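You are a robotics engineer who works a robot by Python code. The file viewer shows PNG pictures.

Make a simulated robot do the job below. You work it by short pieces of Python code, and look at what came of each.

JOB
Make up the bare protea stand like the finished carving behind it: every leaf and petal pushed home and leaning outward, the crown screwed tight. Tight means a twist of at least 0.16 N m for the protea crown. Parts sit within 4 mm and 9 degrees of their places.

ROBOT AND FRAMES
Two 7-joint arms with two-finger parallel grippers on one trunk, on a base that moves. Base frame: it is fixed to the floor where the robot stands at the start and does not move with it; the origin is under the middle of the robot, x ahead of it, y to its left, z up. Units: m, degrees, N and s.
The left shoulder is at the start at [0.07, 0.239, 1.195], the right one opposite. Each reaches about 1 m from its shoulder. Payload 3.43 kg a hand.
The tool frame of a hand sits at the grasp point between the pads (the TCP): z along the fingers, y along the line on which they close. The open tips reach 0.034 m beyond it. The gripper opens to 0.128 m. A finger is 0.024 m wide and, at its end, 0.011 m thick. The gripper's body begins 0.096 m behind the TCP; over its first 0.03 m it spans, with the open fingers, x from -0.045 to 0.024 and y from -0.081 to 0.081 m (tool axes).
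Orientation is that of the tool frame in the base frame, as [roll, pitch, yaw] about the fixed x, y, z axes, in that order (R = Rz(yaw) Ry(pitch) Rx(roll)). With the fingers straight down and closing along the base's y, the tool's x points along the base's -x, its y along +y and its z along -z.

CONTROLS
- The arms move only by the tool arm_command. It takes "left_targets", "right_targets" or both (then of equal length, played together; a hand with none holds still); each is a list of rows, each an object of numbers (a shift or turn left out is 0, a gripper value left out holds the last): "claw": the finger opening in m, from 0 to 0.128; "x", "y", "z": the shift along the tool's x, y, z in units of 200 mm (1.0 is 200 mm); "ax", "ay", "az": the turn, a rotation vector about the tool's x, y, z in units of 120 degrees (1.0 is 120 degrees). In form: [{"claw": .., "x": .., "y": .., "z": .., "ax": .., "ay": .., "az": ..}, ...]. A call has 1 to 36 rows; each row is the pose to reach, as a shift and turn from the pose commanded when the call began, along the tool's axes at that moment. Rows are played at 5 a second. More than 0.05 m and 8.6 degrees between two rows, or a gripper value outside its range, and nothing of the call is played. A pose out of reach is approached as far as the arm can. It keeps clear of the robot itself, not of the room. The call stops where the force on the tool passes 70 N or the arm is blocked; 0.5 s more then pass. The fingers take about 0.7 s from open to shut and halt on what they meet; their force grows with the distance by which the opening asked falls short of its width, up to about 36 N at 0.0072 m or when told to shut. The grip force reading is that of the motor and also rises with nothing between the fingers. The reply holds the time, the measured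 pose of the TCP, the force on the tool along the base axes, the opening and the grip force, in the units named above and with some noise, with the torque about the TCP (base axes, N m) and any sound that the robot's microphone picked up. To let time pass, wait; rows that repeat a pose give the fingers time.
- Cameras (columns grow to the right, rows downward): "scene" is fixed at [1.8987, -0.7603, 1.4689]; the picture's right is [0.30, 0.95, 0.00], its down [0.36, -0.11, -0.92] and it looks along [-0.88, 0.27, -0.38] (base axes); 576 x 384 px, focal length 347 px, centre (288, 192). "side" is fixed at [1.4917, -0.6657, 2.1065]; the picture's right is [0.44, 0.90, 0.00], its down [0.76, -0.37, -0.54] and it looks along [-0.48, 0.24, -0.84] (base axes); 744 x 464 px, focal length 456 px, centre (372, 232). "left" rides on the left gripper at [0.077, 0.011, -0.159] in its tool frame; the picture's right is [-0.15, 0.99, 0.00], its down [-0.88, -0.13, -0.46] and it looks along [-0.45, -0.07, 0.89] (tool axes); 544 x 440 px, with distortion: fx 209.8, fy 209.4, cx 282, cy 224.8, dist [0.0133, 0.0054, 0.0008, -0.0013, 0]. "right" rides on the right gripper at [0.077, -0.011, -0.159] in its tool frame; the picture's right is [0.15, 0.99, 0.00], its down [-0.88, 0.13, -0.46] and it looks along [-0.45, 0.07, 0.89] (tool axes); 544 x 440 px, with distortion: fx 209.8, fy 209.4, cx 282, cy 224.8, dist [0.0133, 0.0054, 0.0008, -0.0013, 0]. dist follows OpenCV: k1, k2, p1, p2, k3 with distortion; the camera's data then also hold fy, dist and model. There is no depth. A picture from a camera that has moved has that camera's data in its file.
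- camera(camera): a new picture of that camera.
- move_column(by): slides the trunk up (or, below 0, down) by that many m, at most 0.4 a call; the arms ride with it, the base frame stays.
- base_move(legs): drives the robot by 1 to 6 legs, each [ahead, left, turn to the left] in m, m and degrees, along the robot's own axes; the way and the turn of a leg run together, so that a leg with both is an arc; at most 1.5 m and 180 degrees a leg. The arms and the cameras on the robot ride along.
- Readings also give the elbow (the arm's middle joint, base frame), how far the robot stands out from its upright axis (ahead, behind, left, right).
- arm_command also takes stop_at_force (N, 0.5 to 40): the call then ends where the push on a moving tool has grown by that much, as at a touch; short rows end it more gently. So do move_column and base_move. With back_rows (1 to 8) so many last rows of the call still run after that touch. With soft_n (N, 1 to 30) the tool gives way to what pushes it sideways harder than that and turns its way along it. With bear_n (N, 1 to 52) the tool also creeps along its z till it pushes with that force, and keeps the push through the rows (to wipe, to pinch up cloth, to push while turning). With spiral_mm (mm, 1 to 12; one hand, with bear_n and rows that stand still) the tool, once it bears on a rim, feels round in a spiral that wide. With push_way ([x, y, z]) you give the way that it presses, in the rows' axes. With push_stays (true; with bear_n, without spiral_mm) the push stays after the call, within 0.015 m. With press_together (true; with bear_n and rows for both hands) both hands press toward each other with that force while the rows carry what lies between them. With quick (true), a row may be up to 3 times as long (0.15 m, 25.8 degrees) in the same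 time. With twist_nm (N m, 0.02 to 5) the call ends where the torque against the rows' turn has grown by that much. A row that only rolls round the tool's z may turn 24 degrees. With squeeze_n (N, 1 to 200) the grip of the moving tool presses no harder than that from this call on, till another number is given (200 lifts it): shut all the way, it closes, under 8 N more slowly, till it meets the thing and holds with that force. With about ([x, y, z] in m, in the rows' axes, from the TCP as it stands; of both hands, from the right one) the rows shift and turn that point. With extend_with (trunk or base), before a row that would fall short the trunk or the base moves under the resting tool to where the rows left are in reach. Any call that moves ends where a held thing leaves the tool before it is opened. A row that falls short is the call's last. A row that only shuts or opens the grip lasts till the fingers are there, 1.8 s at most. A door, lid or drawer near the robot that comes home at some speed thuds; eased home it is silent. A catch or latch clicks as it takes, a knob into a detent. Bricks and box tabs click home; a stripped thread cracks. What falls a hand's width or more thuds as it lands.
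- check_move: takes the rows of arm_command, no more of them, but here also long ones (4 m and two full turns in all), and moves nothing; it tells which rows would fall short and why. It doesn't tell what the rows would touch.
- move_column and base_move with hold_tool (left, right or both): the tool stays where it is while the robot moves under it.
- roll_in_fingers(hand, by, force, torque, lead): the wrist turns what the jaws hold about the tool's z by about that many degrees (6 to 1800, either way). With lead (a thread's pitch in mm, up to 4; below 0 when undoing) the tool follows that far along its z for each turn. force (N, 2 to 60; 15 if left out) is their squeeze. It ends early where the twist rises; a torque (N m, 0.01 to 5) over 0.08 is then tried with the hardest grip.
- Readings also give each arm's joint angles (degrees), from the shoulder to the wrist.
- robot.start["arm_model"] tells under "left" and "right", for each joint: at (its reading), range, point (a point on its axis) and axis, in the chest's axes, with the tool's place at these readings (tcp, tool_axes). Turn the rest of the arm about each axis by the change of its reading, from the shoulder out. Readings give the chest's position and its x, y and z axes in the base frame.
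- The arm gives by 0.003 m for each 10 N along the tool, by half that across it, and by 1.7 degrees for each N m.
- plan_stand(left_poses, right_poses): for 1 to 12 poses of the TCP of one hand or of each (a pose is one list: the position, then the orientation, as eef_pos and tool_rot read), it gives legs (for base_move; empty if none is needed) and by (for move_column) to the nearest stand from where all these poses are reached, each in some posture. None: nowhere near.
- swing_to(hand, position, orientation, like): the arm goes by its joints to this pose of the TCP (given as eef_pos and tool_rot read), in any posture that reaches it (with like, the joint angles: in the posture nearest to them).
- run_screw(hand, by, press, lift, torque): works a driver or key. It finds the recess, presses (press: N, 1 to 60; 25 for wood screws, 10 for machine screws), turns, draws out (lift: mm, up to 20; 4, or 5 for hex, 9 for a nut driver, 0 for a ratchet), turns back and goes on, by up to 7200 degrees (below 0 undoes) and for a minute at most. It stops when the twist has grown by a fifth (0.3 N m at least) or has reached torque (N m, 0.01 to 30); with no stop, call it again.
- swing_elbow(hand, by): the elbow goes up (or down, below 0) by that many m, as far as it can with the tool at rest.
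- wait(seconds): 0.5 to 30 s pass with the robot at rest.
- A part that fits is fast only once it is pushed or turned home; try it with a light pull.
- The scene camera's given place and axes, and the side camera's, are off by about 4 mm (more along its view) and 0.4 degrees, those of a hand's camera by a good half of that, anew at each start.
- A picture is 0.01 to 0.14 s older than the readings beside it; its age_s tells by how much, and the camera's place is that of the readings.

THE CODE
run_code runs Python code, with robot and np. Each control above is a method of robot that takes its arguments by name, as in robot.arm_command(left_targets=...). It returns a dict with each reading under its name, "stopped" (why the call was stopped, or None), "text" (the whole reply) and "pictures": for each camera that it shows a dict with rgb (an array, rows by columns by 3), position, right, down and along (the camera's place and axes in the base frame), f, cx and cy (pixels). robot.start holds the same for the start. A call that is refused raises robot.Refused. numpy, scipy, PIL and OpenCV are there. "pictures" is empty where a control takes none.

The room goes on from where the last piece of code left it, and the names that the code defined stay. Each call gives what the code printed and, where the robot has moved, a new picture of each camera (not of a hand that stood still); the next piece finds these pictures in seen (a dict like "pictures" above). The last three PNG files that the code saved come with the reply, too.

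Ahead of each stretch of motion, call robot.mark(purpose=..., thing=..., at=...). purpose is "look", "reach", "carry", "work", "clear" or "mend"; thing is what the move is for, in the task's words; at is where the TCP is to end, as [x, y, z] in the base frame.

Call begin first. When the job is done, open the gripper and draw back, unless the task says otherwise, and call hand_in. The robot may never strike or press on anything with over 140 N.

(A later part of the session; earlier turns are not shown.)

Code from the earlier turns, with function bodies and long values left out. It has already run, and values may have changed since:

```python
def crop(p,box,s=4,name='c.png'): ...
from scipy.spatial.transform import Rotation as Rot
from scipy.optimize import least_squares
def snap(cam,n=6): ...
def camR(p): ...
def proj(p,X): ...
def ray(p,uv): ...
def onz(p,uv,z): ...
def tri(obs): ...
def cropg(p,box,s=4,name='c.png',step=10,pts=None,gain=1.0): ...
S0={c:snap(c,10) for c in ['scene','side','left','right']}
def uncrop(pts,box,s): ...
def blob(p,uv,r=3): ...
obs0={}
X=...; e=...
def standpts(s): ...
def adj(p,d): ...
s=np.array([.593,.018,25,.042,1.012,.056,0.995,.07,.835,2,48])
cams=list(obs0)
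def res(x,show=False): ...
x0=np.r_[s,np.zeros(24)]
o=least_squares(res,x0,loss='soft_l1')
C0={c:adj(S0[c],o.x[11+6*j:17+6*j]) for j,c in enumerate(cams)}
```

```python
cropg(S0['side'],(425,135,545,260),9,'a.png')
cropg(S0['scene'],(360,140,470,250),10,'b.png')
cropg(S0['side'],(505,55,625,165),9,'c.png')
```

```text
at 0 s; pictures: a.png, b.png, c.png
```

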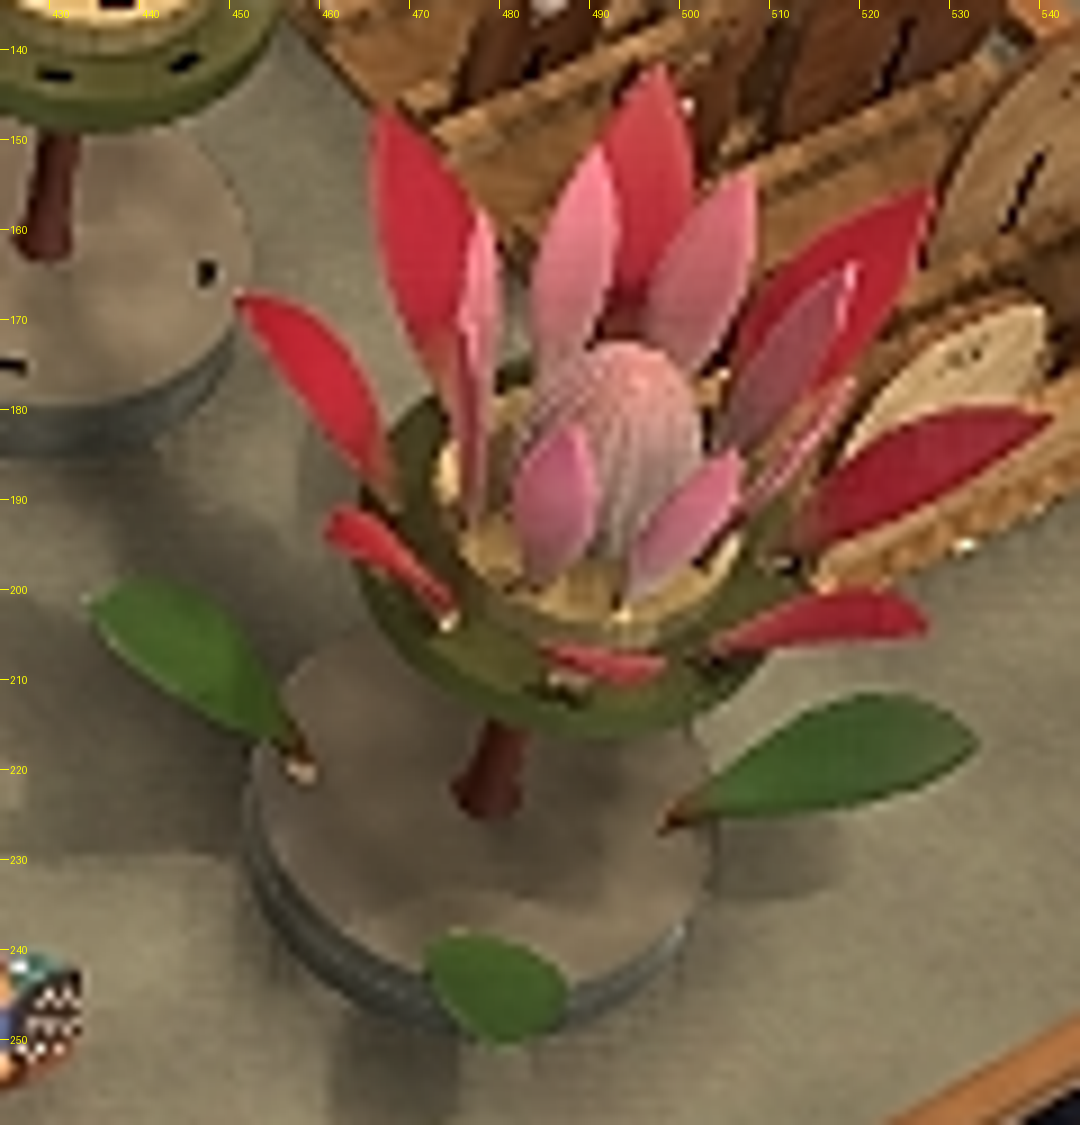

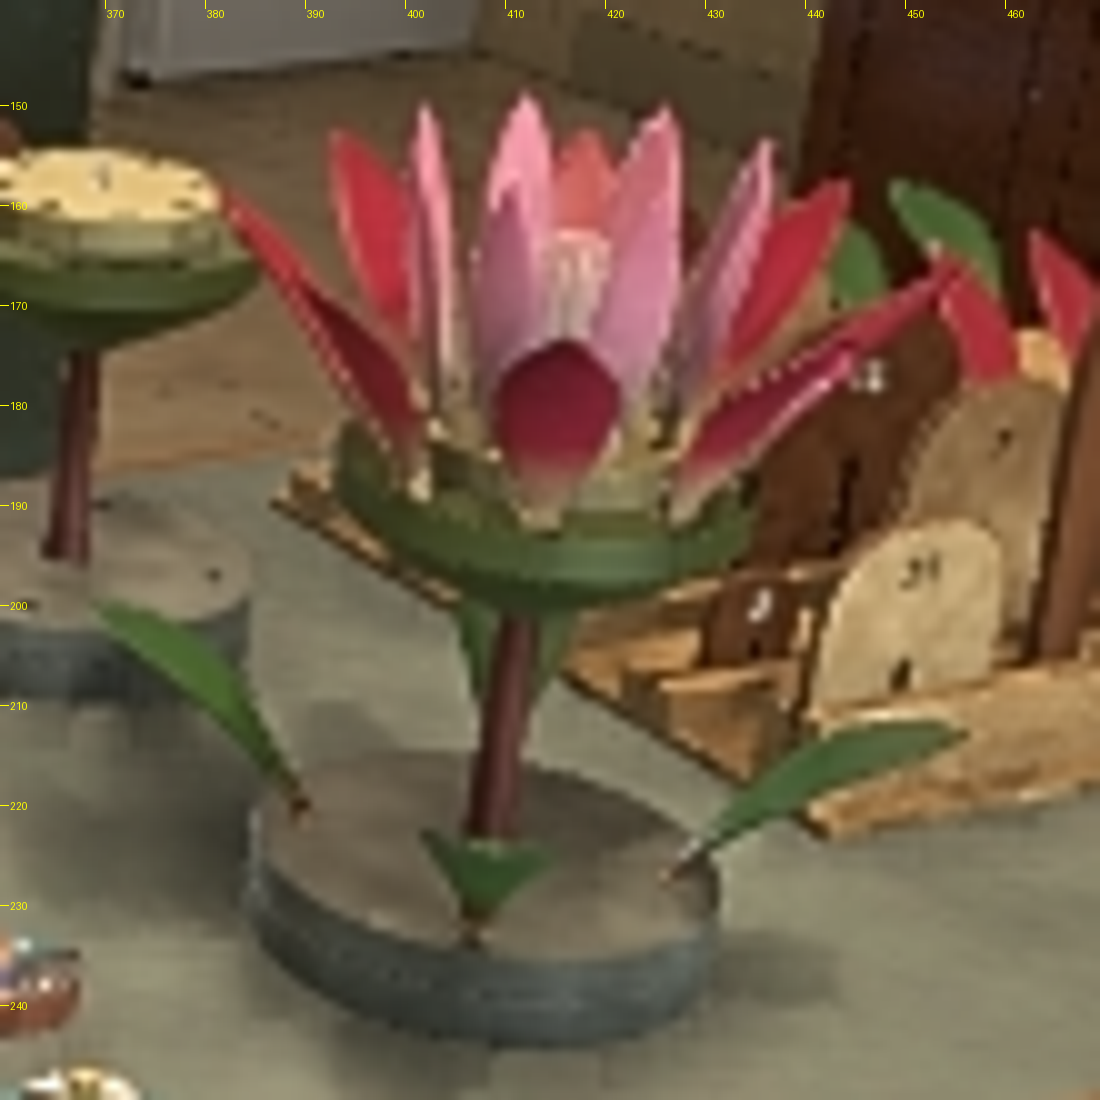

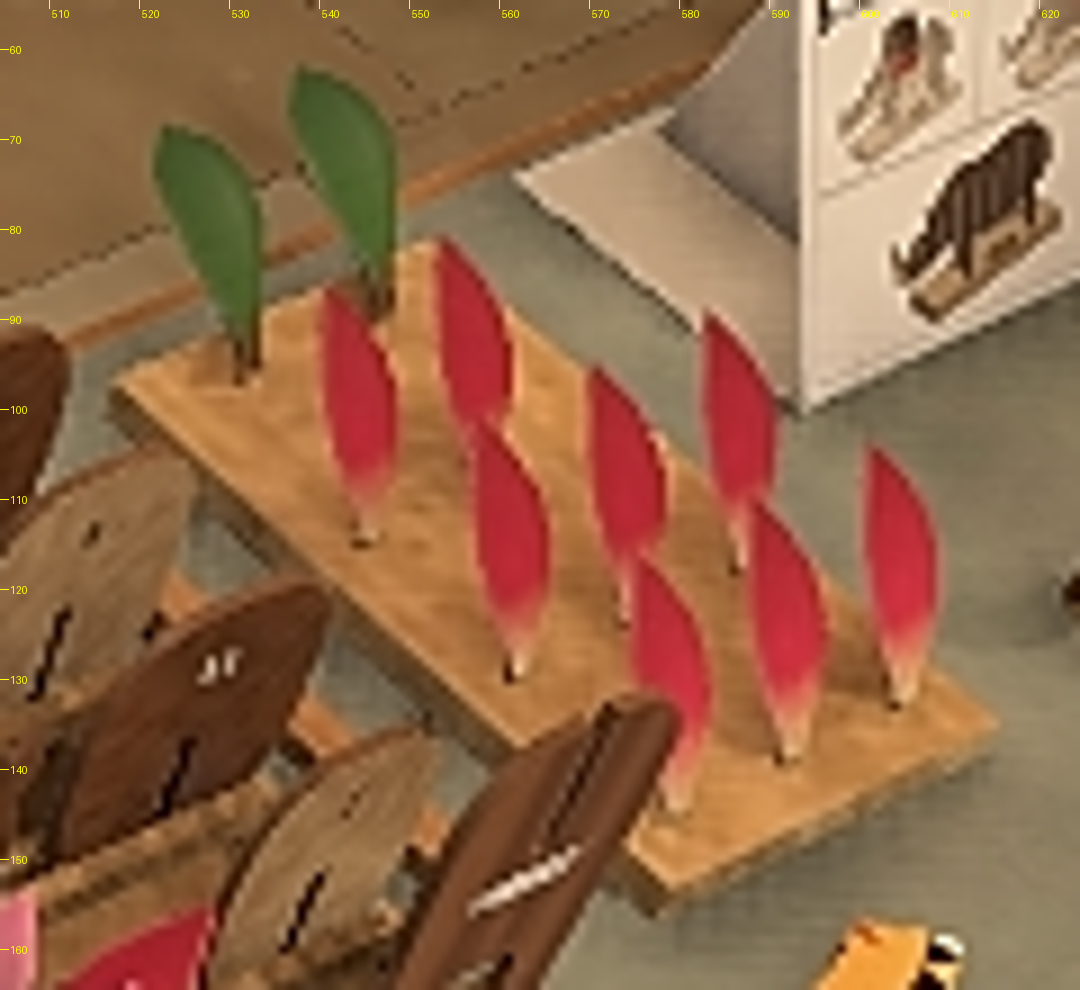

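```python
sd,sc,lf,rt=C0['side'],C0['scene'],C0['left'],C0['right']
def U(pt,box,s): return uncrop([pt],box,s)[0]
A=lambda *pt:(sd,U(pt,(425,135),9)); B=lambda *pt:(sc,U(pt,(360,140),10)); C=lambda *pt:(sd,U(pt,(505,55),9))
L=lambda *pt:(lf,U(pt,(400,10),5))
print('model red tips')
for a,b in [((237,297),(217,188)),((378,105),(335,130)),((660,65),(585,128)),((935,187),(848,180)),((1055,416),(940,275)),((928,630),(855,345)),((327,520),(310,285))]:
    print(tri([A(*a),B(*b)]))
print('model pink tips')
for a,b in [((482,210),(424,103)),((600,145),(527,90)),((750,170),(665,105)),((855,262),(768,140)),((572,425),(505,190))]:
    print(tri([A(*a),B(*b)]))
print('leaf tips');
for a,b in [((88,605),(95,608)),((980,742),(968,735))]: print(tri([A(*a),B(*b)]))
print('leaf roots')
for a,b in [((303,772),(300,812)),((665,828),(668,880))]: print(tri([A(*a),B(*b)]))
print('red roots')
for a,b in [((447,622),(420,495)),((565,688),(542,528)),((715,652),(680,520))]: print(tri([A(*a),B(*b)]))
print('stem',tri([A(488,795),B(490,850)]))
print('tray red: roots')
for a,b in [((365,545),(205,678)),((515,680),(182,853)),((672,812),(160,1012)),((790,762),(298,986)),((903,706),(425,962)),((625,625),(312,822)),((738,572),(442,800))]: print(tri([C(*a),L(*b)]))
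print('tray red: tips')
for a,b in [((328,285),(392,510)),((480,420),(344,752)),((635,555),(305,952)),((755,497),(455,922)),((872,444),(618,895)),((595,365),(510,716)),((707,310),(690,680)),((442,237),(581,466))]: print(tri([C(*a),L(*b)]))
print('leaves')
for a,b in [((245,380),(300,408)),((378,318),(495,362)),((168,127),(533,62))]: print(tri([C(*a),L(*b)]))
print('corners')
for a,b in [((113,382),(183,362)),((668,890),(125,1060)),((998,718),(460,998)),((440,235),(668,240))]: print(tri([C(*a),L(*b)]))
```

```text
model red tips
(array([ 0.8232, -0.078 ,  1.0952]), [array([ 1.1, -0.1]), array([-0.9,  0.1])])
(array([0.774 , 0.0047, 1.0969]), [array([ 0.5, -0. ]), array([-0.4,  0.1])])
(array([0.8009, 0.0981, 1.0971]), [array([ 0.5, -0. ]), array([-0.4,  0.1])])
(array([0.8852, 0.1491, 1.0958]), [array([ 0.9, -0. ]), array([-0.8,  0.1])])
(array([0.9741, 0.1228, 1.0907]), [array([-1.3,  0. ]), array([ 1.1, -0.2])])
(array([1.0253, 0.0402, 1.0905]), [array([ 0.1, -0. ]), array([-0.1,  0. ])])
(array([ 0.9076, -0.0935,  1.0861]), [array([ 1.9, -0.1]), array([-1.6,  0.1])])
model pink tips
(array([ 0.8491, -0.0111,  1.1289]), [array([ 0.7, -0. ]), array([-0.6,  0.1])])
(array([0.8422, 0.0379, 1.128 ]), [array([ 0.6, -0. ]), array([-0.5,  0.1])])
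(array([0.8717, 0.0752, 1.127 ]), [array([ 0.7, -0. ]), array([-0.5,  0.1])])
(array([0.9171, 0.0834, 1.1257]), [array([ 0.8, -0. ]), array([-0.7,  0.1])])
(array([ 0.9287, -0.0304,  1.1211]), [array([ 0.4, -0. ]), array([-0.3,  0. ])])
leaf tips
(array([ 0.8067, -0.1014,  0.9225]), [array([ 0.8, -0.1]), array([-0.7,  0. ])])
(array([0.9949, 0.1474, 0.9196]), [array([0.6, 0. ]), array([-0.5,  0. ])])
leaf roots
(array([ 0.8669, -0.0381,  0.8536]), [array([ 0.4, -0. ]), array([-0.4,  0. ])])
(array([0.9436, 0.0716, 0.846 ]), [array([ 0.6, -0. ]), array([-0.6,  0. ])])
red roots
(array([ 0.9124, -0.0375,  1.0032]), [array([ 0.8, -0. ]), array([-0.6,  0.1])])
(array([ 0.9529, -0.017 ,  1.0038]), [array([ 1.2, -0. ]), array([-1. ,  0.1])])
(array([0.9628, 0.0337, 1.0047]), [array([ 0.7, -0. ]), array([-0.6,  0.1])])
stem (array([0.9024, 0.0223, 0.8456]), [array([ 0.7, -0. ]), array([-0.6,  0. ])])
tray red: roots
(array([0.5763, 0.5588, 0.8224]), [array([ 0.7, -0.4]), array([-1.3, -0.2])])
(array([0.6696, 0.567 , 0.8195]), [array([ 0.6, -0.3]), array([-1. , -0.2])])
(array([0.7642, 0.5689, 0.826 ]), [array([ 0.3, -0.2]), array([-0.5, -0.1])])
(array([0.7599, 0.6433, 0.8206]), [array([ 1.2, -0.8]), array([-2.1, -0.4])])
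(array([0.7553, 0.7101, 0.8199]), [array([ 1.2, -0.9]), array([-2.5, -0.4])])
(array([0.6632, 0.6337, 0.8175]), [array([ 0.6, -0.4]), array([-1.2, -0.2])])
(array([0.6609, 0.697 , 0.8194]), [array([ 0.5, -0.4]), array([-1. , -0.1])])
tray red: tips
(array([0.5038, 0.5595, 0.9102]), [array([ 0.5, -0.3]), array([-1.3, -0. ])])
(array([0.5996, 0.566 , 0.9092]), [array([ 0.6, -0.4]), array([-1.4, -0.2])])
(array([0.694 , 0.5689, 0.9121]), [array([ 0.7, -0.5]), array([-1.5, -0.3])])
(array([0.6892, 0.6352, 0.9116]), [array([ 0.5, -0.4]), array([-1.2, -0.2])])
(array([0.6859, 0.7013, 0.912 ]), [array([ 0.7, -0.6]), array([-2. , -0.2])])
(array([0.5947, 0.6308, 0.9098]), [array([ 0.5, -0.4]), array([-1.6, -0.1])])
(array([0.5903, 0.6943, 0.9124]), [array([ 0.6, -0.6]), array([-2.2,  0. ])])
(array([0.5   , 0.625 , 0.9098]), [array([ 0.6, -0.5]), array([-2. ,  0.1])])
leaves
(array([0.463 , 0.5803, 0.8182]), [array([ 0.6, -0.3]), array([-1.4, -0.1])])
(array([0.4595, 0.6567, 0.8222]), [array([ 0.5, -0.4]), array([-1.5,  0.1])])
(array([0.3696, 0.5807, 0.8908]), [array([ 0.4, -0.3]), array([-1.5,  0.2])])
corners
(array([0.4362, 0.5262, 0.8166]), [array([ 0.5, -0.2]), array([-1. , -0.1])])
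(array([0.794 , 0.5509, 0.8207]), [array([ 1.7, -1. ]), array([-2.5, -0.7])])
(array([0.7811, 0.7358, 0.8228]), [array([ 0.8, -0.6]), array([-1.6, -0.3])])
(array([0.4274, 0.7147, 0.8223]), [array([-0.1,  0.1]), array([ 0.3, -0. ])])
at 0 s; pictures: none, as the robot has not moved
```

```python
cropg(S0['side'],(180,240,310,410),7,'a.png')
cropg(S0['scene'],(145,205,240,320),10,'b.png')
cropg(S0['right'],(0,190,130,320),8,'c.png',gain=1.2)
```

```text
at 0 s; pictures: a.png, b.png, c.png
```

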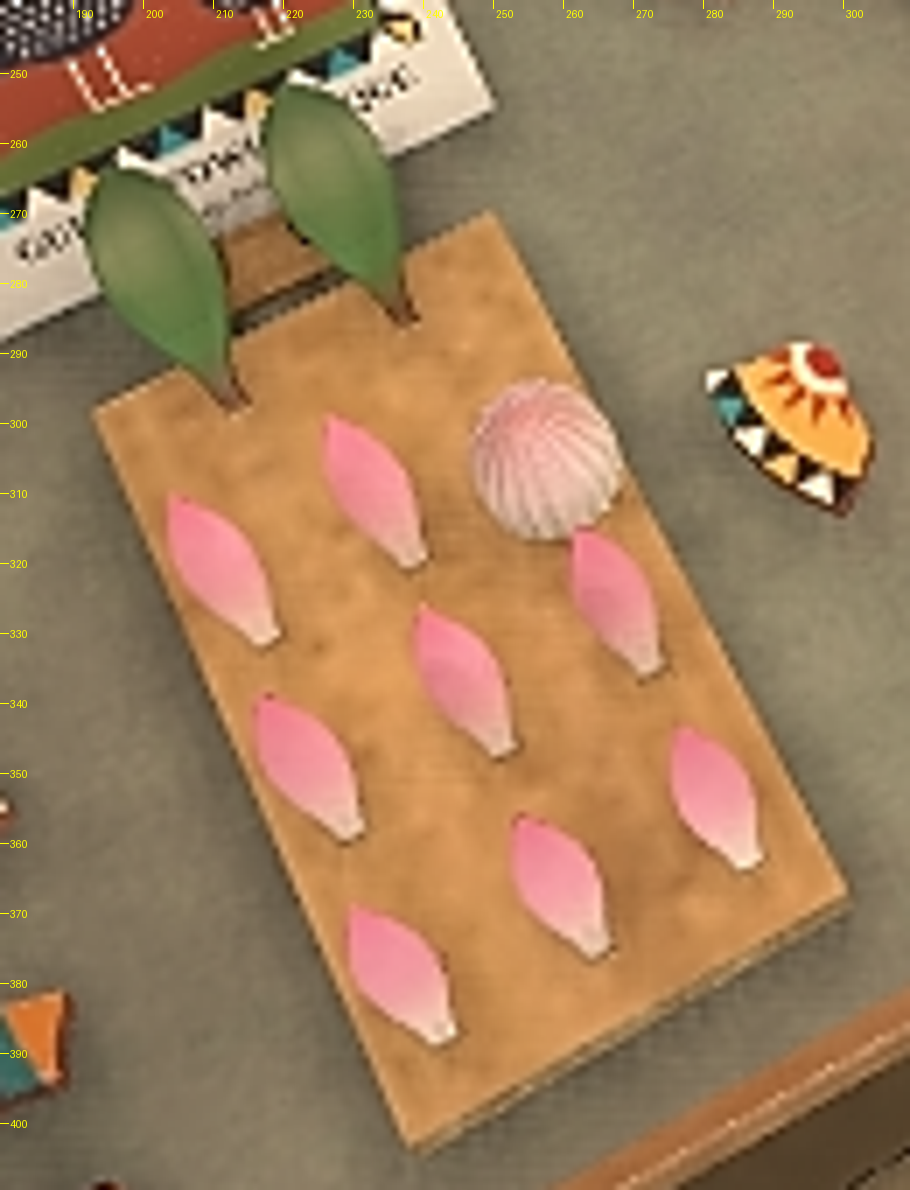

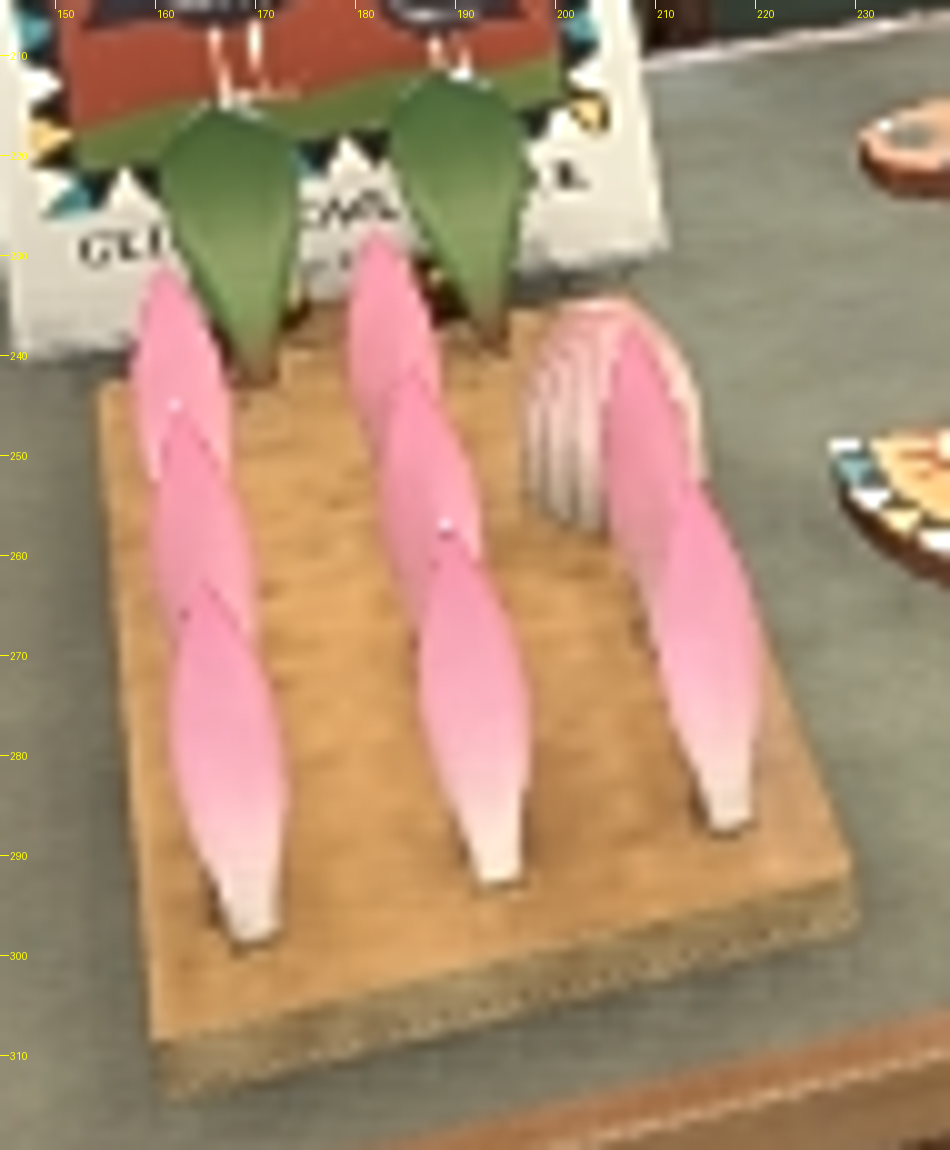

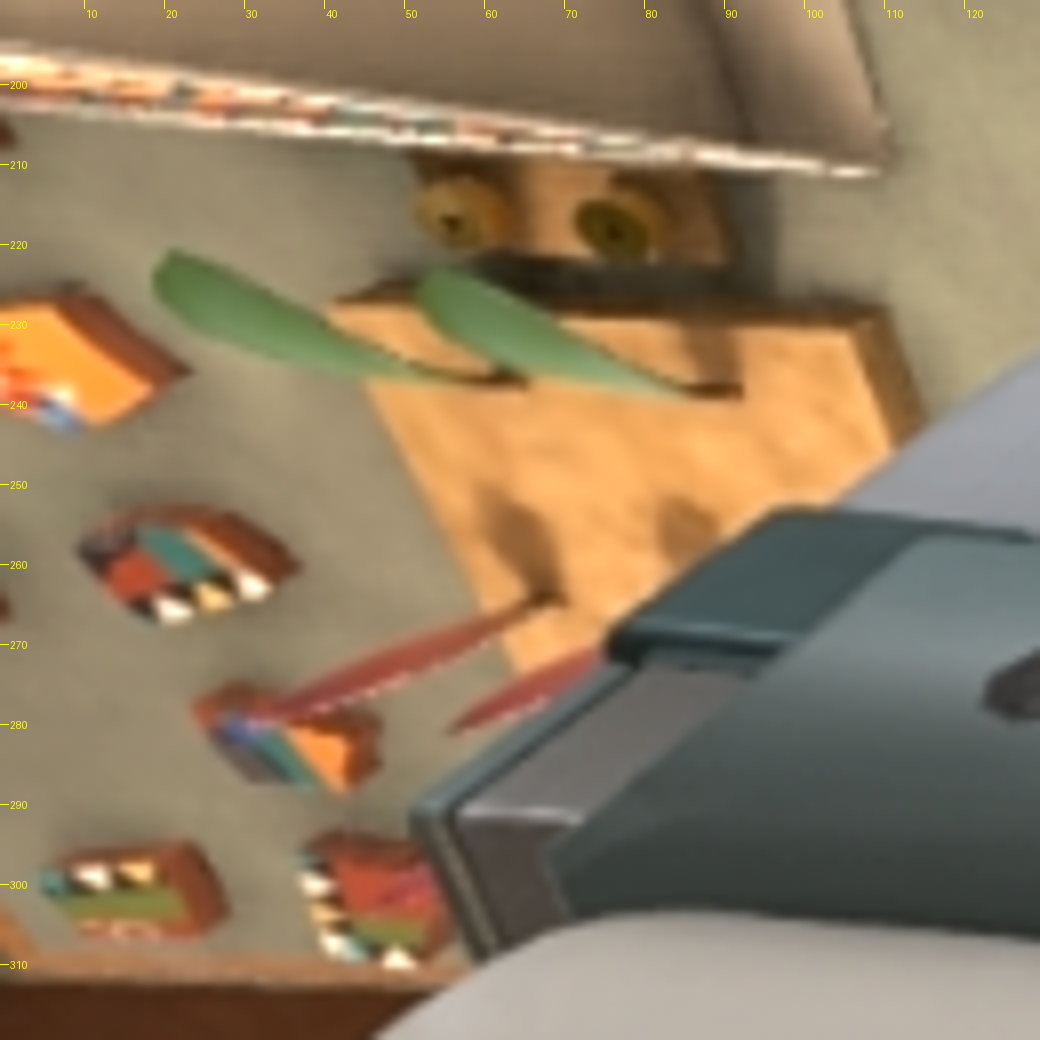

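```python
A=lambda *pt:(sd,U(pt,(180,240),7)); B=lambda *pt:(sc,U(pt,(145,205),10)); R_=lambda *pt:(rt,U(pt,(0,190),8))
print('roots')
for a,b in [((442,1043),(252,942)),((598,957),(499,885)),((748,866),(728,832))]: print(tri([A(*a),B(*b)]))
print(tri([A(236,406),B(256,382),R_(510,380)]),tri([A(405,321),B(490,350),R_(725,392)]),tri([A(265,643),R_(547,600)]))
print('tips')
for a,b in [((353,905),(205,582)),((520,815),(462,545)),((683,727),(700,478)),((263,694),(180,410)),((422,604),(412,365)),((579,528),(632,332)),((175,492),(162,262)),((333,413),(377,228))]: print(tri([A(*a),B(*b)]))
print(tri([A(175,492),B(162,262),R_(265,722)]),tri([A(333,413),B(377,228),R_(445,735)]))
print('leaf tips',tri([A(120,167),B(222,110),R_(170,253)]),tri([A(293,84),B(450,78),R_(435,270)]))
print('corners')
print(tri([A(92,412),B(97,385),R_(330,303)]),tri([A(490,210),R_(850,330)]),tri([A(412,1143),B(152,1042)]),tri([A(846,893),B(848,862)]))
print('crown top',tri([A(527,425),B(607,300)]))
print('roots on plane')
for a in [(265,643),(350,839),(442,1043),(413,567),(503,755),(598,957),(650,676),(748,866),(236,406),(405,321)]: print(onz(sd,A(*a)[1],0.825))
print('card',tri([(sd,(131,206)),(sc,(135,162))]),tri([(sd,(212,174)),(sc,(200,156))]))
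print('rhino card',tri([(sd,(593,23)),(sc,(487,129))]),tri([(sd,(593,100)),(sc,(499,183))]))
print('plank', tri([(sd,(576,133)),(sc,(483,164))]))
cropg(S0['side'],(440,60,620,210),6,'a.png')
cropg(S0['left'],(280,100,430,280),6,'b.png')
cropg(S0['scene'],(405,150,525,230),9,'c.png')
```

```text
roots
(array([ 1.0614, -0.8481,  0.8301]), [array([-0.2,  0.1]), array([ 0.2, -0. ])])
(array([ 1.0574, -0.7821,  0.8308]), [array([ 0.1, -0. ]), array([-0.1,  0. ])])
(array([ 1.049 , -0.7169,  0.828 ]), [array([-0.1,  0. ]), array([ 0.1, -0. ])])
(array([ 0.7541, -0.8468,  0.8259]), [array([-1.1, -1.5]), array([1.1, 1.7]), array([-1.4,  0.9])]) (array([ 0.7484, -0.7677,  0.8245]), [array([-0.6, -1.1]), array([0.5, 1.2]), array([-0.7,  0.6])]) (array([ 0.8671, -0.866 ,  0.8195]), [array([-0.3, -0.1]), array([0.4, 0.1])])
tips
(array([ 1.033 , -0.8481,  0.9295]), [array([-0.2,  0.1]), array([ 0.2, -0. ])])
(array([ 1.0265, -0.7817,  0.9244]), [array([ 0.3, -0.1]), array([-0.3,  0. ])])
(array([ 1.0253, -0.715 ,  0.9332]), [array([ 0.3, -0.1]), array([-0.3,  0. ])])
(array([ 0.9415, -0.8557,  0.9321]), [array([-0.6,  0.2]), array([ 0.6, -0. ])])
(array([ 0.9337, -0.79  ,  0.9316]), [array([-0.3,  0.1]), array([ 0.3, -0. ])])
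(array([ 0.9304, -0.7251,  0.9301]), [array([-0.1,  0. ]), array([ 0.1, -0. ])])
(array([ 0.8466, -0.8635,  0.9329]), [array([-0.6,  0.2]), array([ 0.5, -0. ])])
(array([ 0.841 , -0.7978,  0.9319]), [array([-0.4,  0.1]), array([ 0.4, -0. ])])
(array([ 0.8398, -0.8639,  0.9253]), [array([-0.5, -0.7]), array([0.8, 1.1]), array([-1.4,  0.6])]) (array([ 0.8355, -0.7988,  0.9272]), [array([-0.9, -0.6]), array([0.2, 0.5]), array([0.5, 0.5])])
leaf tips (array([ 0.6636, -0.8527,  0.8959]), [array([-1.6, -0.9]), array([0.5, 0.7]), array([1.2, 0.8])]) (array([ 0.6578, -0.7727,  0.8962]), [array([-1.1, -0.8]), array([-0.1,  0.3]), array([1.6, 0.7])])
corners
(array([ 0.7287, -0.9035,  0.8221]), [array([-0.5, -1.1]), array([0.6, 1.2]), array([-1.2,  0.6])]) (array([ 0.7134, -0.7161,  0.8191]), [array([-0., -0.]), array([0., 0.])]) (array([ 1.0909, -0.8722,  0.8262]), [array([-0.8,  0.4]), array([ 0.9, -0.1])]) (array([ 1.0778, -0.6858,  0.8319]), [array([-0.1,  0. ]), array([ 0.1, -0. ])])
crown top (array([ 0.8686, -0.73  ,  0.9088]), [array([ 0., -0.]), array([-0.,  0.])])
roots on plane
[ 0.8704 -0.8644  0.825 ]
[ 0.9661 -0.8569  0.825 ]
[ 1.0598 -0.8483  0.825 ]
[ 0.8656 -0.7988  0.825 ]
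[ 0.9604 -0.7905  0.825 ]
[ 1.0554 -0.7827  0.825 ]
[ 0.9556 -0.7252  0.825 ]
[ 1.048  -0.7167  0.825 ]
[ 0.7598 -0.8454  0.825 ]
[ 0.7532 -0.767   0.825 ]
card (array([ 0.5279, -0.9437,  1.0728]), [array([-1.7,  0.5]), array([1.3, 0.1])]) (array([ 0.5161, -0.7063,  1.0724]), [array([-0.4,  0.1]), array([0.3, 0. ])])
rhino card (array([0.4356, 0.7998, 1.0664]), [array([ 1.1, -0.1]), array([-0.8,  0.1])]) (array([0.5881, 0.7977, 0.8122]), [array([ 0.6, -0. ]), array([-0.5,  0.1])])
plank (array([0.8376, 0.3929, 1.0329]), [array([ 0.1, -0. ]), array([-0.1,  0. ])])
at 0 s; pictures: a.png, b.png, c.png
```

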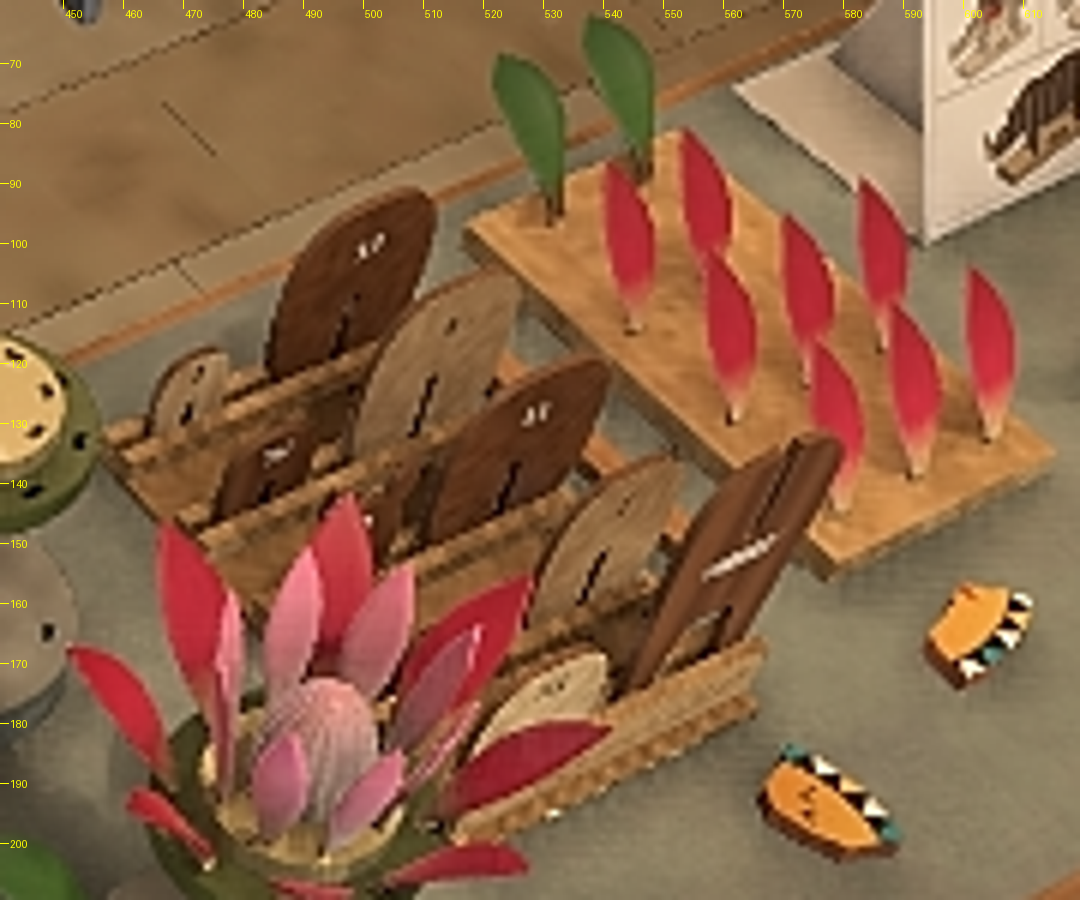

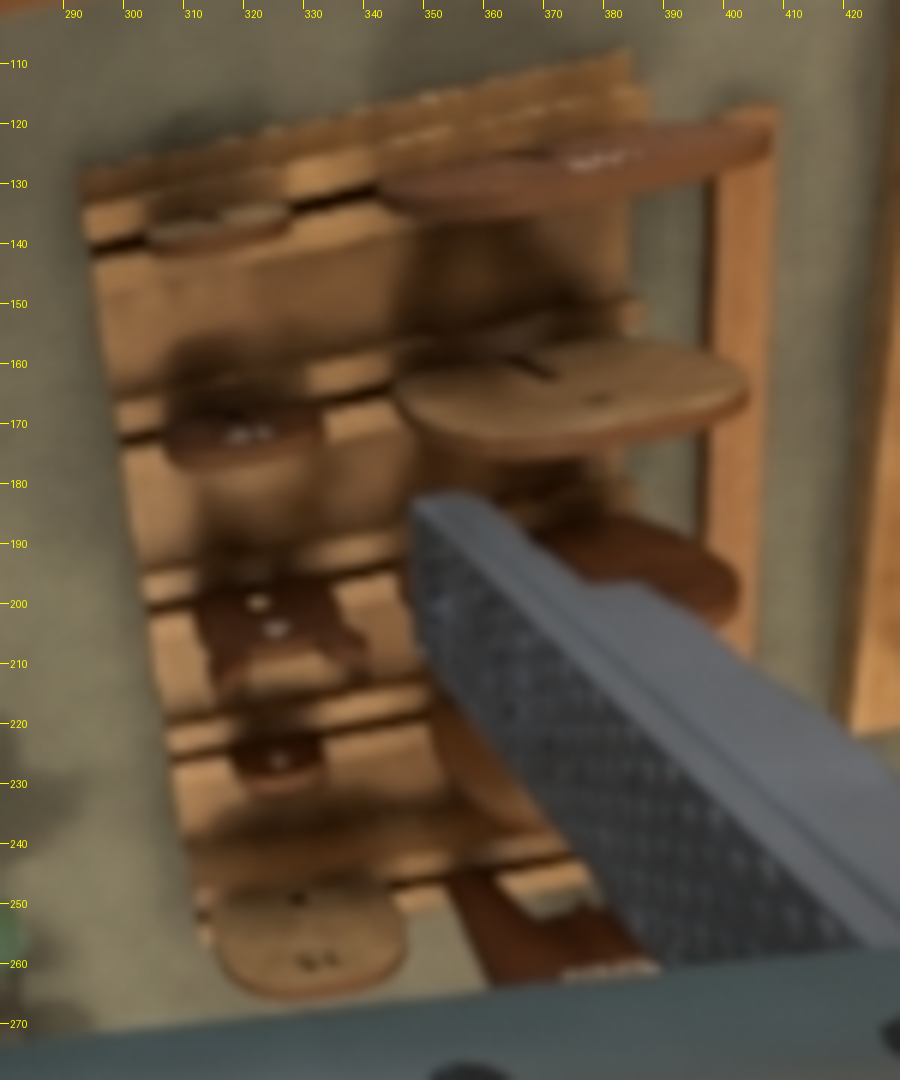

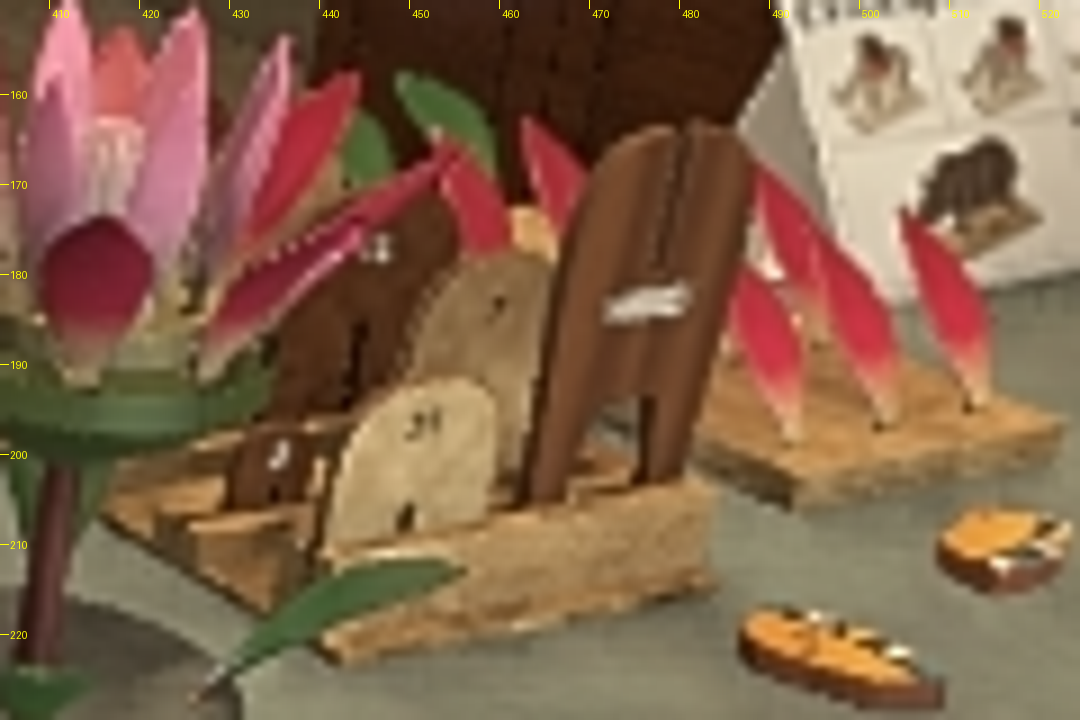

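```python
cropg(S0['right'],(0,0,544,220),2.5,'a.png',step=20,gain=1.3)
cropg(S0['side'],(200,0,520,220),4,'b.png',step=20,gain=1.3)
cropg(S0['scene'],(200,20,470,384),3.5,'c.png',step=20,gain=1.5)
for uv in [(0,137),(200,157),(400,174),(540,187)]: print('edge r',onz(rt,uv,0.80))
for uv in [(0,157),(200,115),(400,64),(540,27)]: print('edge l',onz(lf,uv,0.80))
print(robot.start['text'])
```

```text
edge r [ 0.475  -0.9243  0.8   ]
edge r [ 0.4458 -0.4259  0.8   ]
edge r [0.4099 0.1422 0.8   ]
edge r [0.3907 0.5531 0.8   ]
edge l [ 0.4476 -0.5776  0.8   ]
edge l [ 0.4201 -0.0309  0.8   ]
edge l [0.3887 0.452  0.8   ]
edge l [0.3757 0.7267 0.8   ]
time: 0.0
left_eef_pos: [0.5295, 0.1598, 1.2368]
left_tool_rot: [180.0, -0.1, 180.0]
left_force: [0.1, -0.7, -1.1]
left_wrist_torque: [0.02, 0.0, 0.0]
left_grip_width: 0.128
left_grasp_force: 0.2
left_joint angles: [123.6, 34.5, -92.8, 101.4, -59.6, 100.1, -111.0]
left_elbow: [0.3771, 0.4563, 1.4014]
right_eef_pos: [0.3916, -0.204, 1.246]
right_tool_rot: [179.9, -0.1, 180.0]
right_force: [1.0, -0.1, -1.3]
right_wrist_torque: [-0.02, -0.03, 0.05]
right_grip_width: 0.1282
right_grasp_force: 0.0
right_joint angles: [109.6, 41.4, -59.9, 122.8, -51.1, 115.0, -85.6]
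right_elbow: [0.3829, -0.5025, 1.3214]
trunk travel left (down, up): [-0.675, 0.265]
robot x, y, heading: [-0.0004, -0.0047, -0.0]
stands out: [0.58, 0.299, 0.526, 0.584]
chest position: [0.0045, -0.0003, 1.1949]
chest axes: [[1.0, 0.0, -0.0038], [0.0, 1.0, 0.0002], [0.0038, -0.0002, 1.0]]
at 0 s; pictures: a.png, b.png, c.png
```

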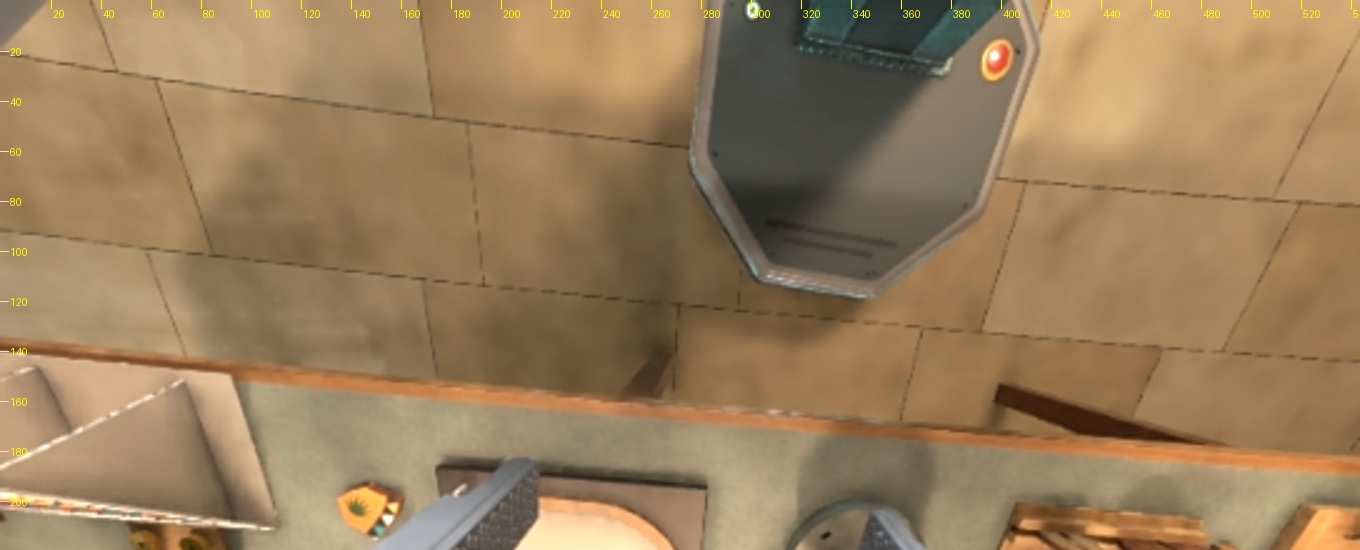

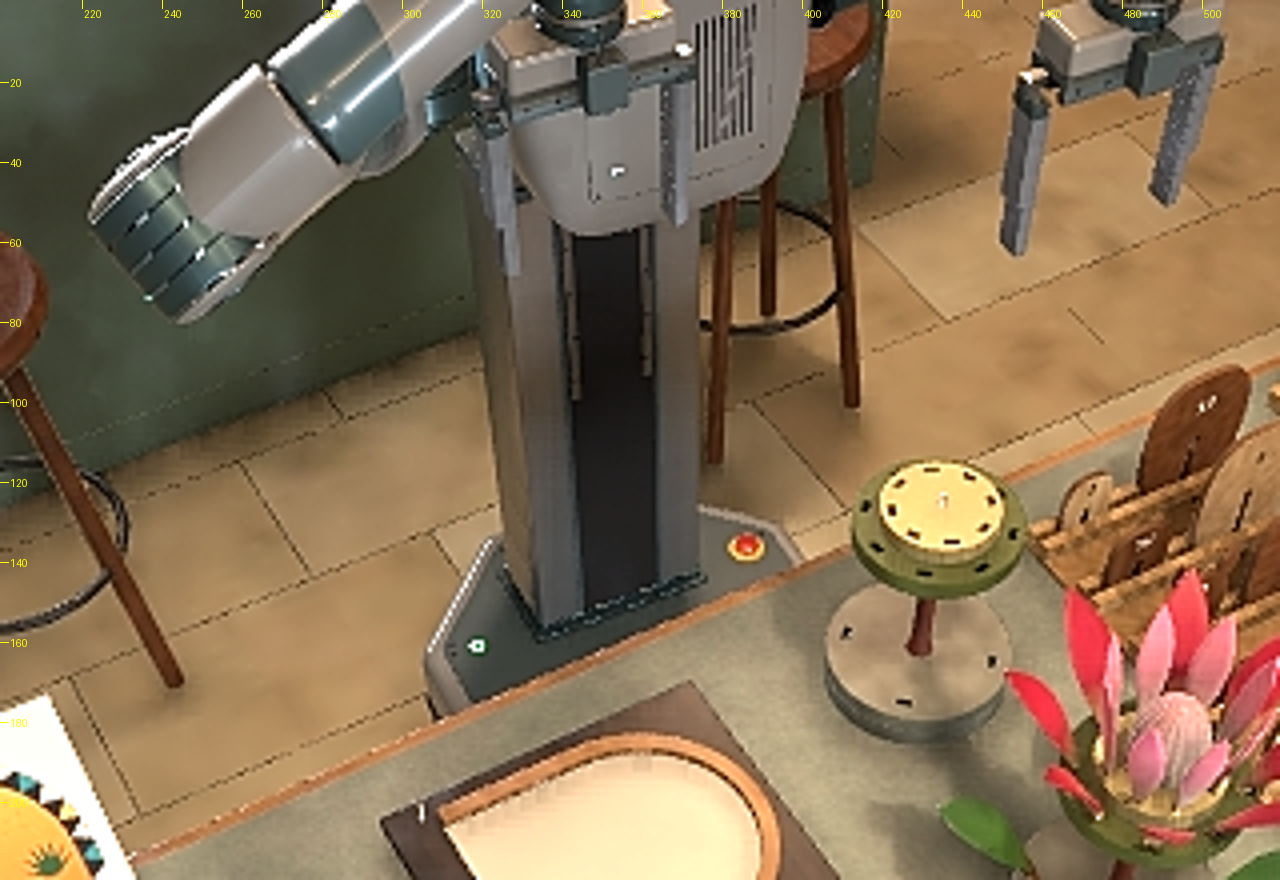

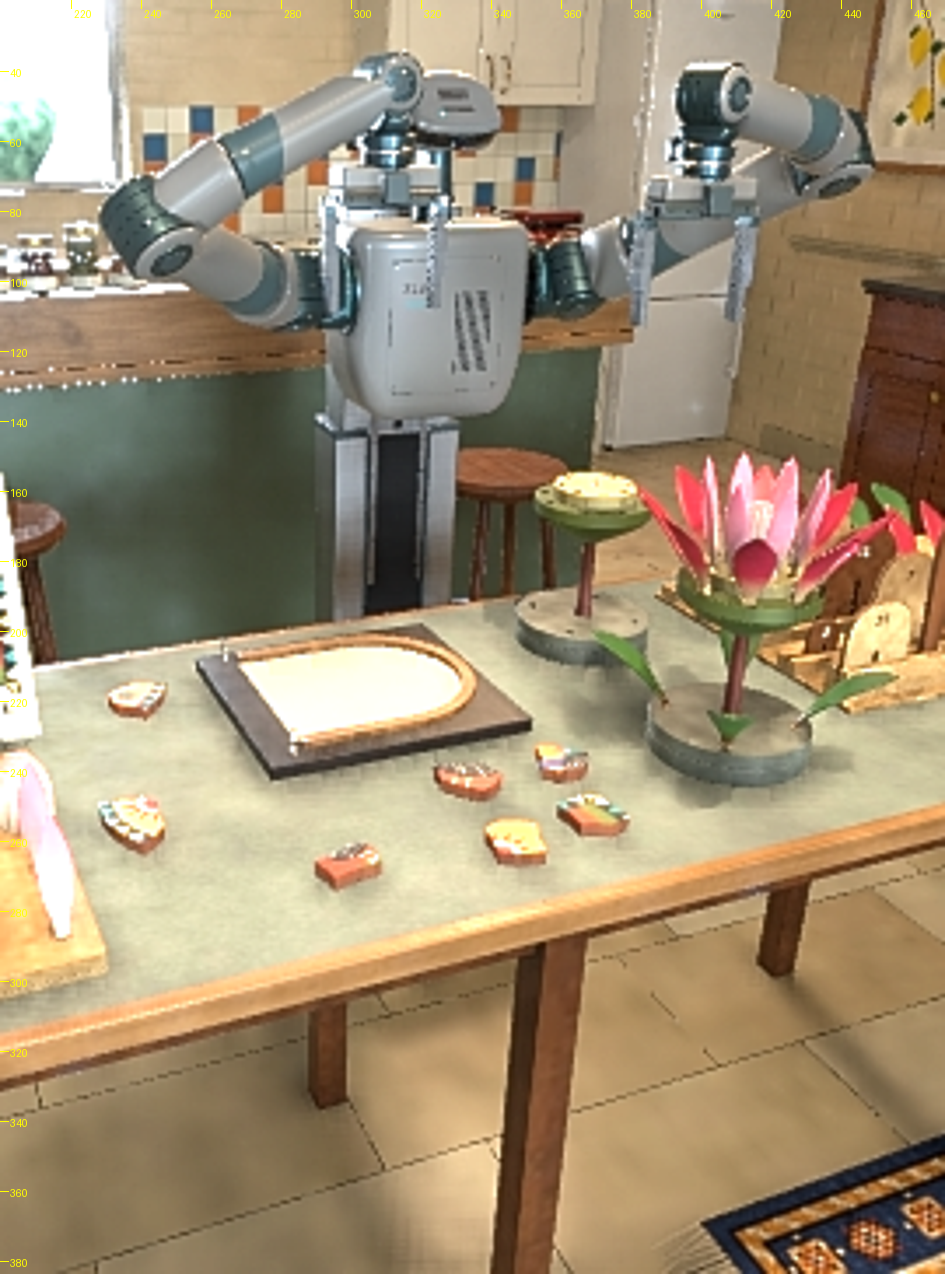

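```python
print('leg1',onz(rt,(265,140),0),onz(sc,(293,335),0)); print('leg2',onz(rt,(398,157),0),onz(sc,(421,298),0))
print('base',tri([(rt,(303,111)),(lf,(216,82))]),tri([(rt,(348,117)),(lf,(262,79))]),tri([(rt,(276,63)),(lf,(166,34))]),tri([(rt,(393,85)),(lf,(292,38))]))
print('stool',onz(sd,(243,170),0),onz(sd,(378,115),0))
AM=robot.start['arm_model']
CH0=np.array([0,0,1.192])
class Arm:
    def __init__(s,h):
        m=AM[h]; s.h=h; s.q0=np.array(m['at']); s.rng=np.array(m['range']); s.p=np.array(m['point']); a=np.array(m['axis']); s.a=a/np.linalg.norm(a,axis=1)[:,None]
        s.t=np.array(m['tcp']); R=np.array(m['tool_axes']).T; u,_,v=np.linalg.svd(R); s.R=u@v
        s.K=[np.array([[0,-z,y],[z,0,-x],[-y,x,0]]) for x,y,z in s.a]; s.K2=[k@k for k in s.K]
    def fk(s,q):
        R=np.eye(3); t=np.zeros(3); P=[];Ax=[]
        d=np.radians(q-s.q0)
        for i in range(7):
            P.append(R@s.p[i]+t); Ax.append(R@s.a[i])
            Ri=np.eye(3)+np.sin(d[i])*s.K[i]+(1-np.cos(d[i]))*s.K2[i]
            t=t+R@(s.p[i]-Ri@s.p[i]); R=R@Ri
        return R@s.t+t,R@s.R,np.array(P),np.array(Ax)
    def ik(s,p,R,q,it=60,center=0.0,marg=2):
        q=np.array(q,float); lo=s.rng[:,0]+marg; hi=s.rng[:,1]-marg; mid=(lo+hi)/2; half=(hi-lo)/2
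        for k in range(it):
            t,Rt,P,Ax=s.fk(q)
            e=np.r_[p-t,0.3*Rot.from_matrix(R@Rt.T).as_rotvec()]
            J=np.r_[np.cross(Ax,t-P).T,0.3*Ax.T]
            if np.linalg.norm(e)<2e-4 and (center==0 or k>it//2): break
            w=np.ones(7)
            for rep in range(3):
                Jw=J*w; Ji=Jw.T@np.linalg.inv(Jw@Jw.T+1e-4*np.eye(6)); dq=Ji@e
                if center and k<it//2:
                    g=-center*((q-mid)/half)**5*w; dq=dq+(np.eye(7)-Ji@Jw)@g
                dq=np.degrees(dq*w); m=np.abs(dq).max()
                if m>15: dq*=15/m
                bad=((q+dq>hi)|(q+dq<lo))&(w>0)&((q>hi-1e-6)|(q<lo+1e-6))
                if not bad.any(): break
                w[bad]=0
            q=np.clip(q+dq,lo,hi)
        t,Rt,P,Ax=s.fk(q)
        return q,np.linalg.norm(np.r_[p-t,0.3*Rot.from_matrix(R@Rt.T).as_rotvec()]),P
ARM={h:Arm(h) for h in('left','right')}
for h in ARM:
    a=ARM[h]; t,R,P_,Ax=a.fk(a.q0); print(h,t,np.linalg.norm(P_[3]-P_[1]),np.linalg.norm(P_[5]-P_[3]),np.linalg.norm(t-P_[5]))
    q=a.q0.copy()
    for e in (2,15,30,45,60): q[3]=e; P_=a.fk(q)[2]; print(e,np.linalg.norm(P_[5]-P_[1]))
    print(a.fk(np.zeros(7)))
```

```text
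leg1 [ 0.4544 -0.3009  0.    ] [ 0.4941 -0.3049  0.    ]
leg2 [0.4323 0.5581 0.    ] [0.4388 0.5679 0.    ]
base (array([ 0.2687, -0.1133,  0.2077]), [array([ 0.4, -0.7]), array([-0. ,  0.9])]) (array([0.2765, 0.1073, 0.2268]), [array([-1.3,  2.2]), array([ 0.2, -2.9])]) (array([ 0.0947, -0.267 ,  0.2333]), [array([ 1.5, -3.1]), array([0.2, 4. ])]) (array([0.141 , 0.2632, 0.246 ]), [array([-4.3,  7.1]), array([ 0.6, -9.7])])
stool [-0.4429 -0.5708  0.    ] [-0.497  0.363  0.   ]
left [0.5201 0.1592 0.0463] 0.4295966596704402 0.3381215314054992 0.23600478808702163
2 0.7659162422715785
15 0.7669714782149993
30 0.7561173316552204
45 0.7325219497743519
60 0.696608873726184
(array([ 0.0693,  0.2397, -1.0003]), array([[-1.    ,  0.    ,  0.0037],
       [ 0.    ,  1.    , -0.0002],
       [-0.0037, -0.0002, -1.    ]]), array([[ 0.0655,  0.1635,  0.0006],
       [ 0.0655,  0.2397,  0.0006],
       [ 0.0659,  0.2397, -0.1279],
       [ 0.0998,  0.2397, -0.4276],
       [ 0.0675,  0.2397, -0.5354],
       [ 0.0685,  0.2396, -0.7643],
       [ 0.0686,  0.2397, -0.8193]]), array([[ 0.    , -1.    ,  0.0002],
       [ 1.    ,  0.    ,  0.0038],
       [-0.0039,  0.0002,  1.    ],
       [ 0.    , -1.    ,  0.0001],
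       [-0.0038,  0.0002,  1.    ],
       [-0.    , -1.    ,  0.0002],
       [-0.0037,  0.0002,  1.    ]]))
right [ 0.3827 -0.204   0.0562] 0.4295962872279042 0.3382671281694395 0.23600485164504564
2 0.7660689972190893
15 0.7671113772946481
30 0.7562395855691104
45 0.7326238204422769
60 0.6966879213519479
(array([ 0.0696, -0.2393, -1.0005]), array([[-1.    ,  0.0001,  0.0041],
       [ 0.0001,  1.    , -0.0001],
       [-0.0041, -0.0001, -1.    ]]), array([[ 0.0655, -0.163 ,  0.0006],
       [ 0.0656, -0.2392,  0.0006],
       [ 0.0661, -0.2393, -0.1279],
       [ 0.0999, -0.2392, -0.4276],
       [ 0.0676, -0.2392, -0.5355],
       [ 0.0685, -0.2392, -0.7645],
       [ 0.0688, -0.2393, -0.8195]]), array([[ 0.    , -1.    ,  0.0002],
       [-1.    , -0.    , -0.0039],
       [ 0.0039, -0.0002, -1.    ],
       [-0.0001, -1.    ,  0.0001],
       [ 0.004 , -0.0001, -1.    ],
       [-0.0002, -1.    ,  0.0001],
       [ 0.0041, -0.0001, -1.    ]]))
at 0 s; pictures: none, as the robot has not moved
```

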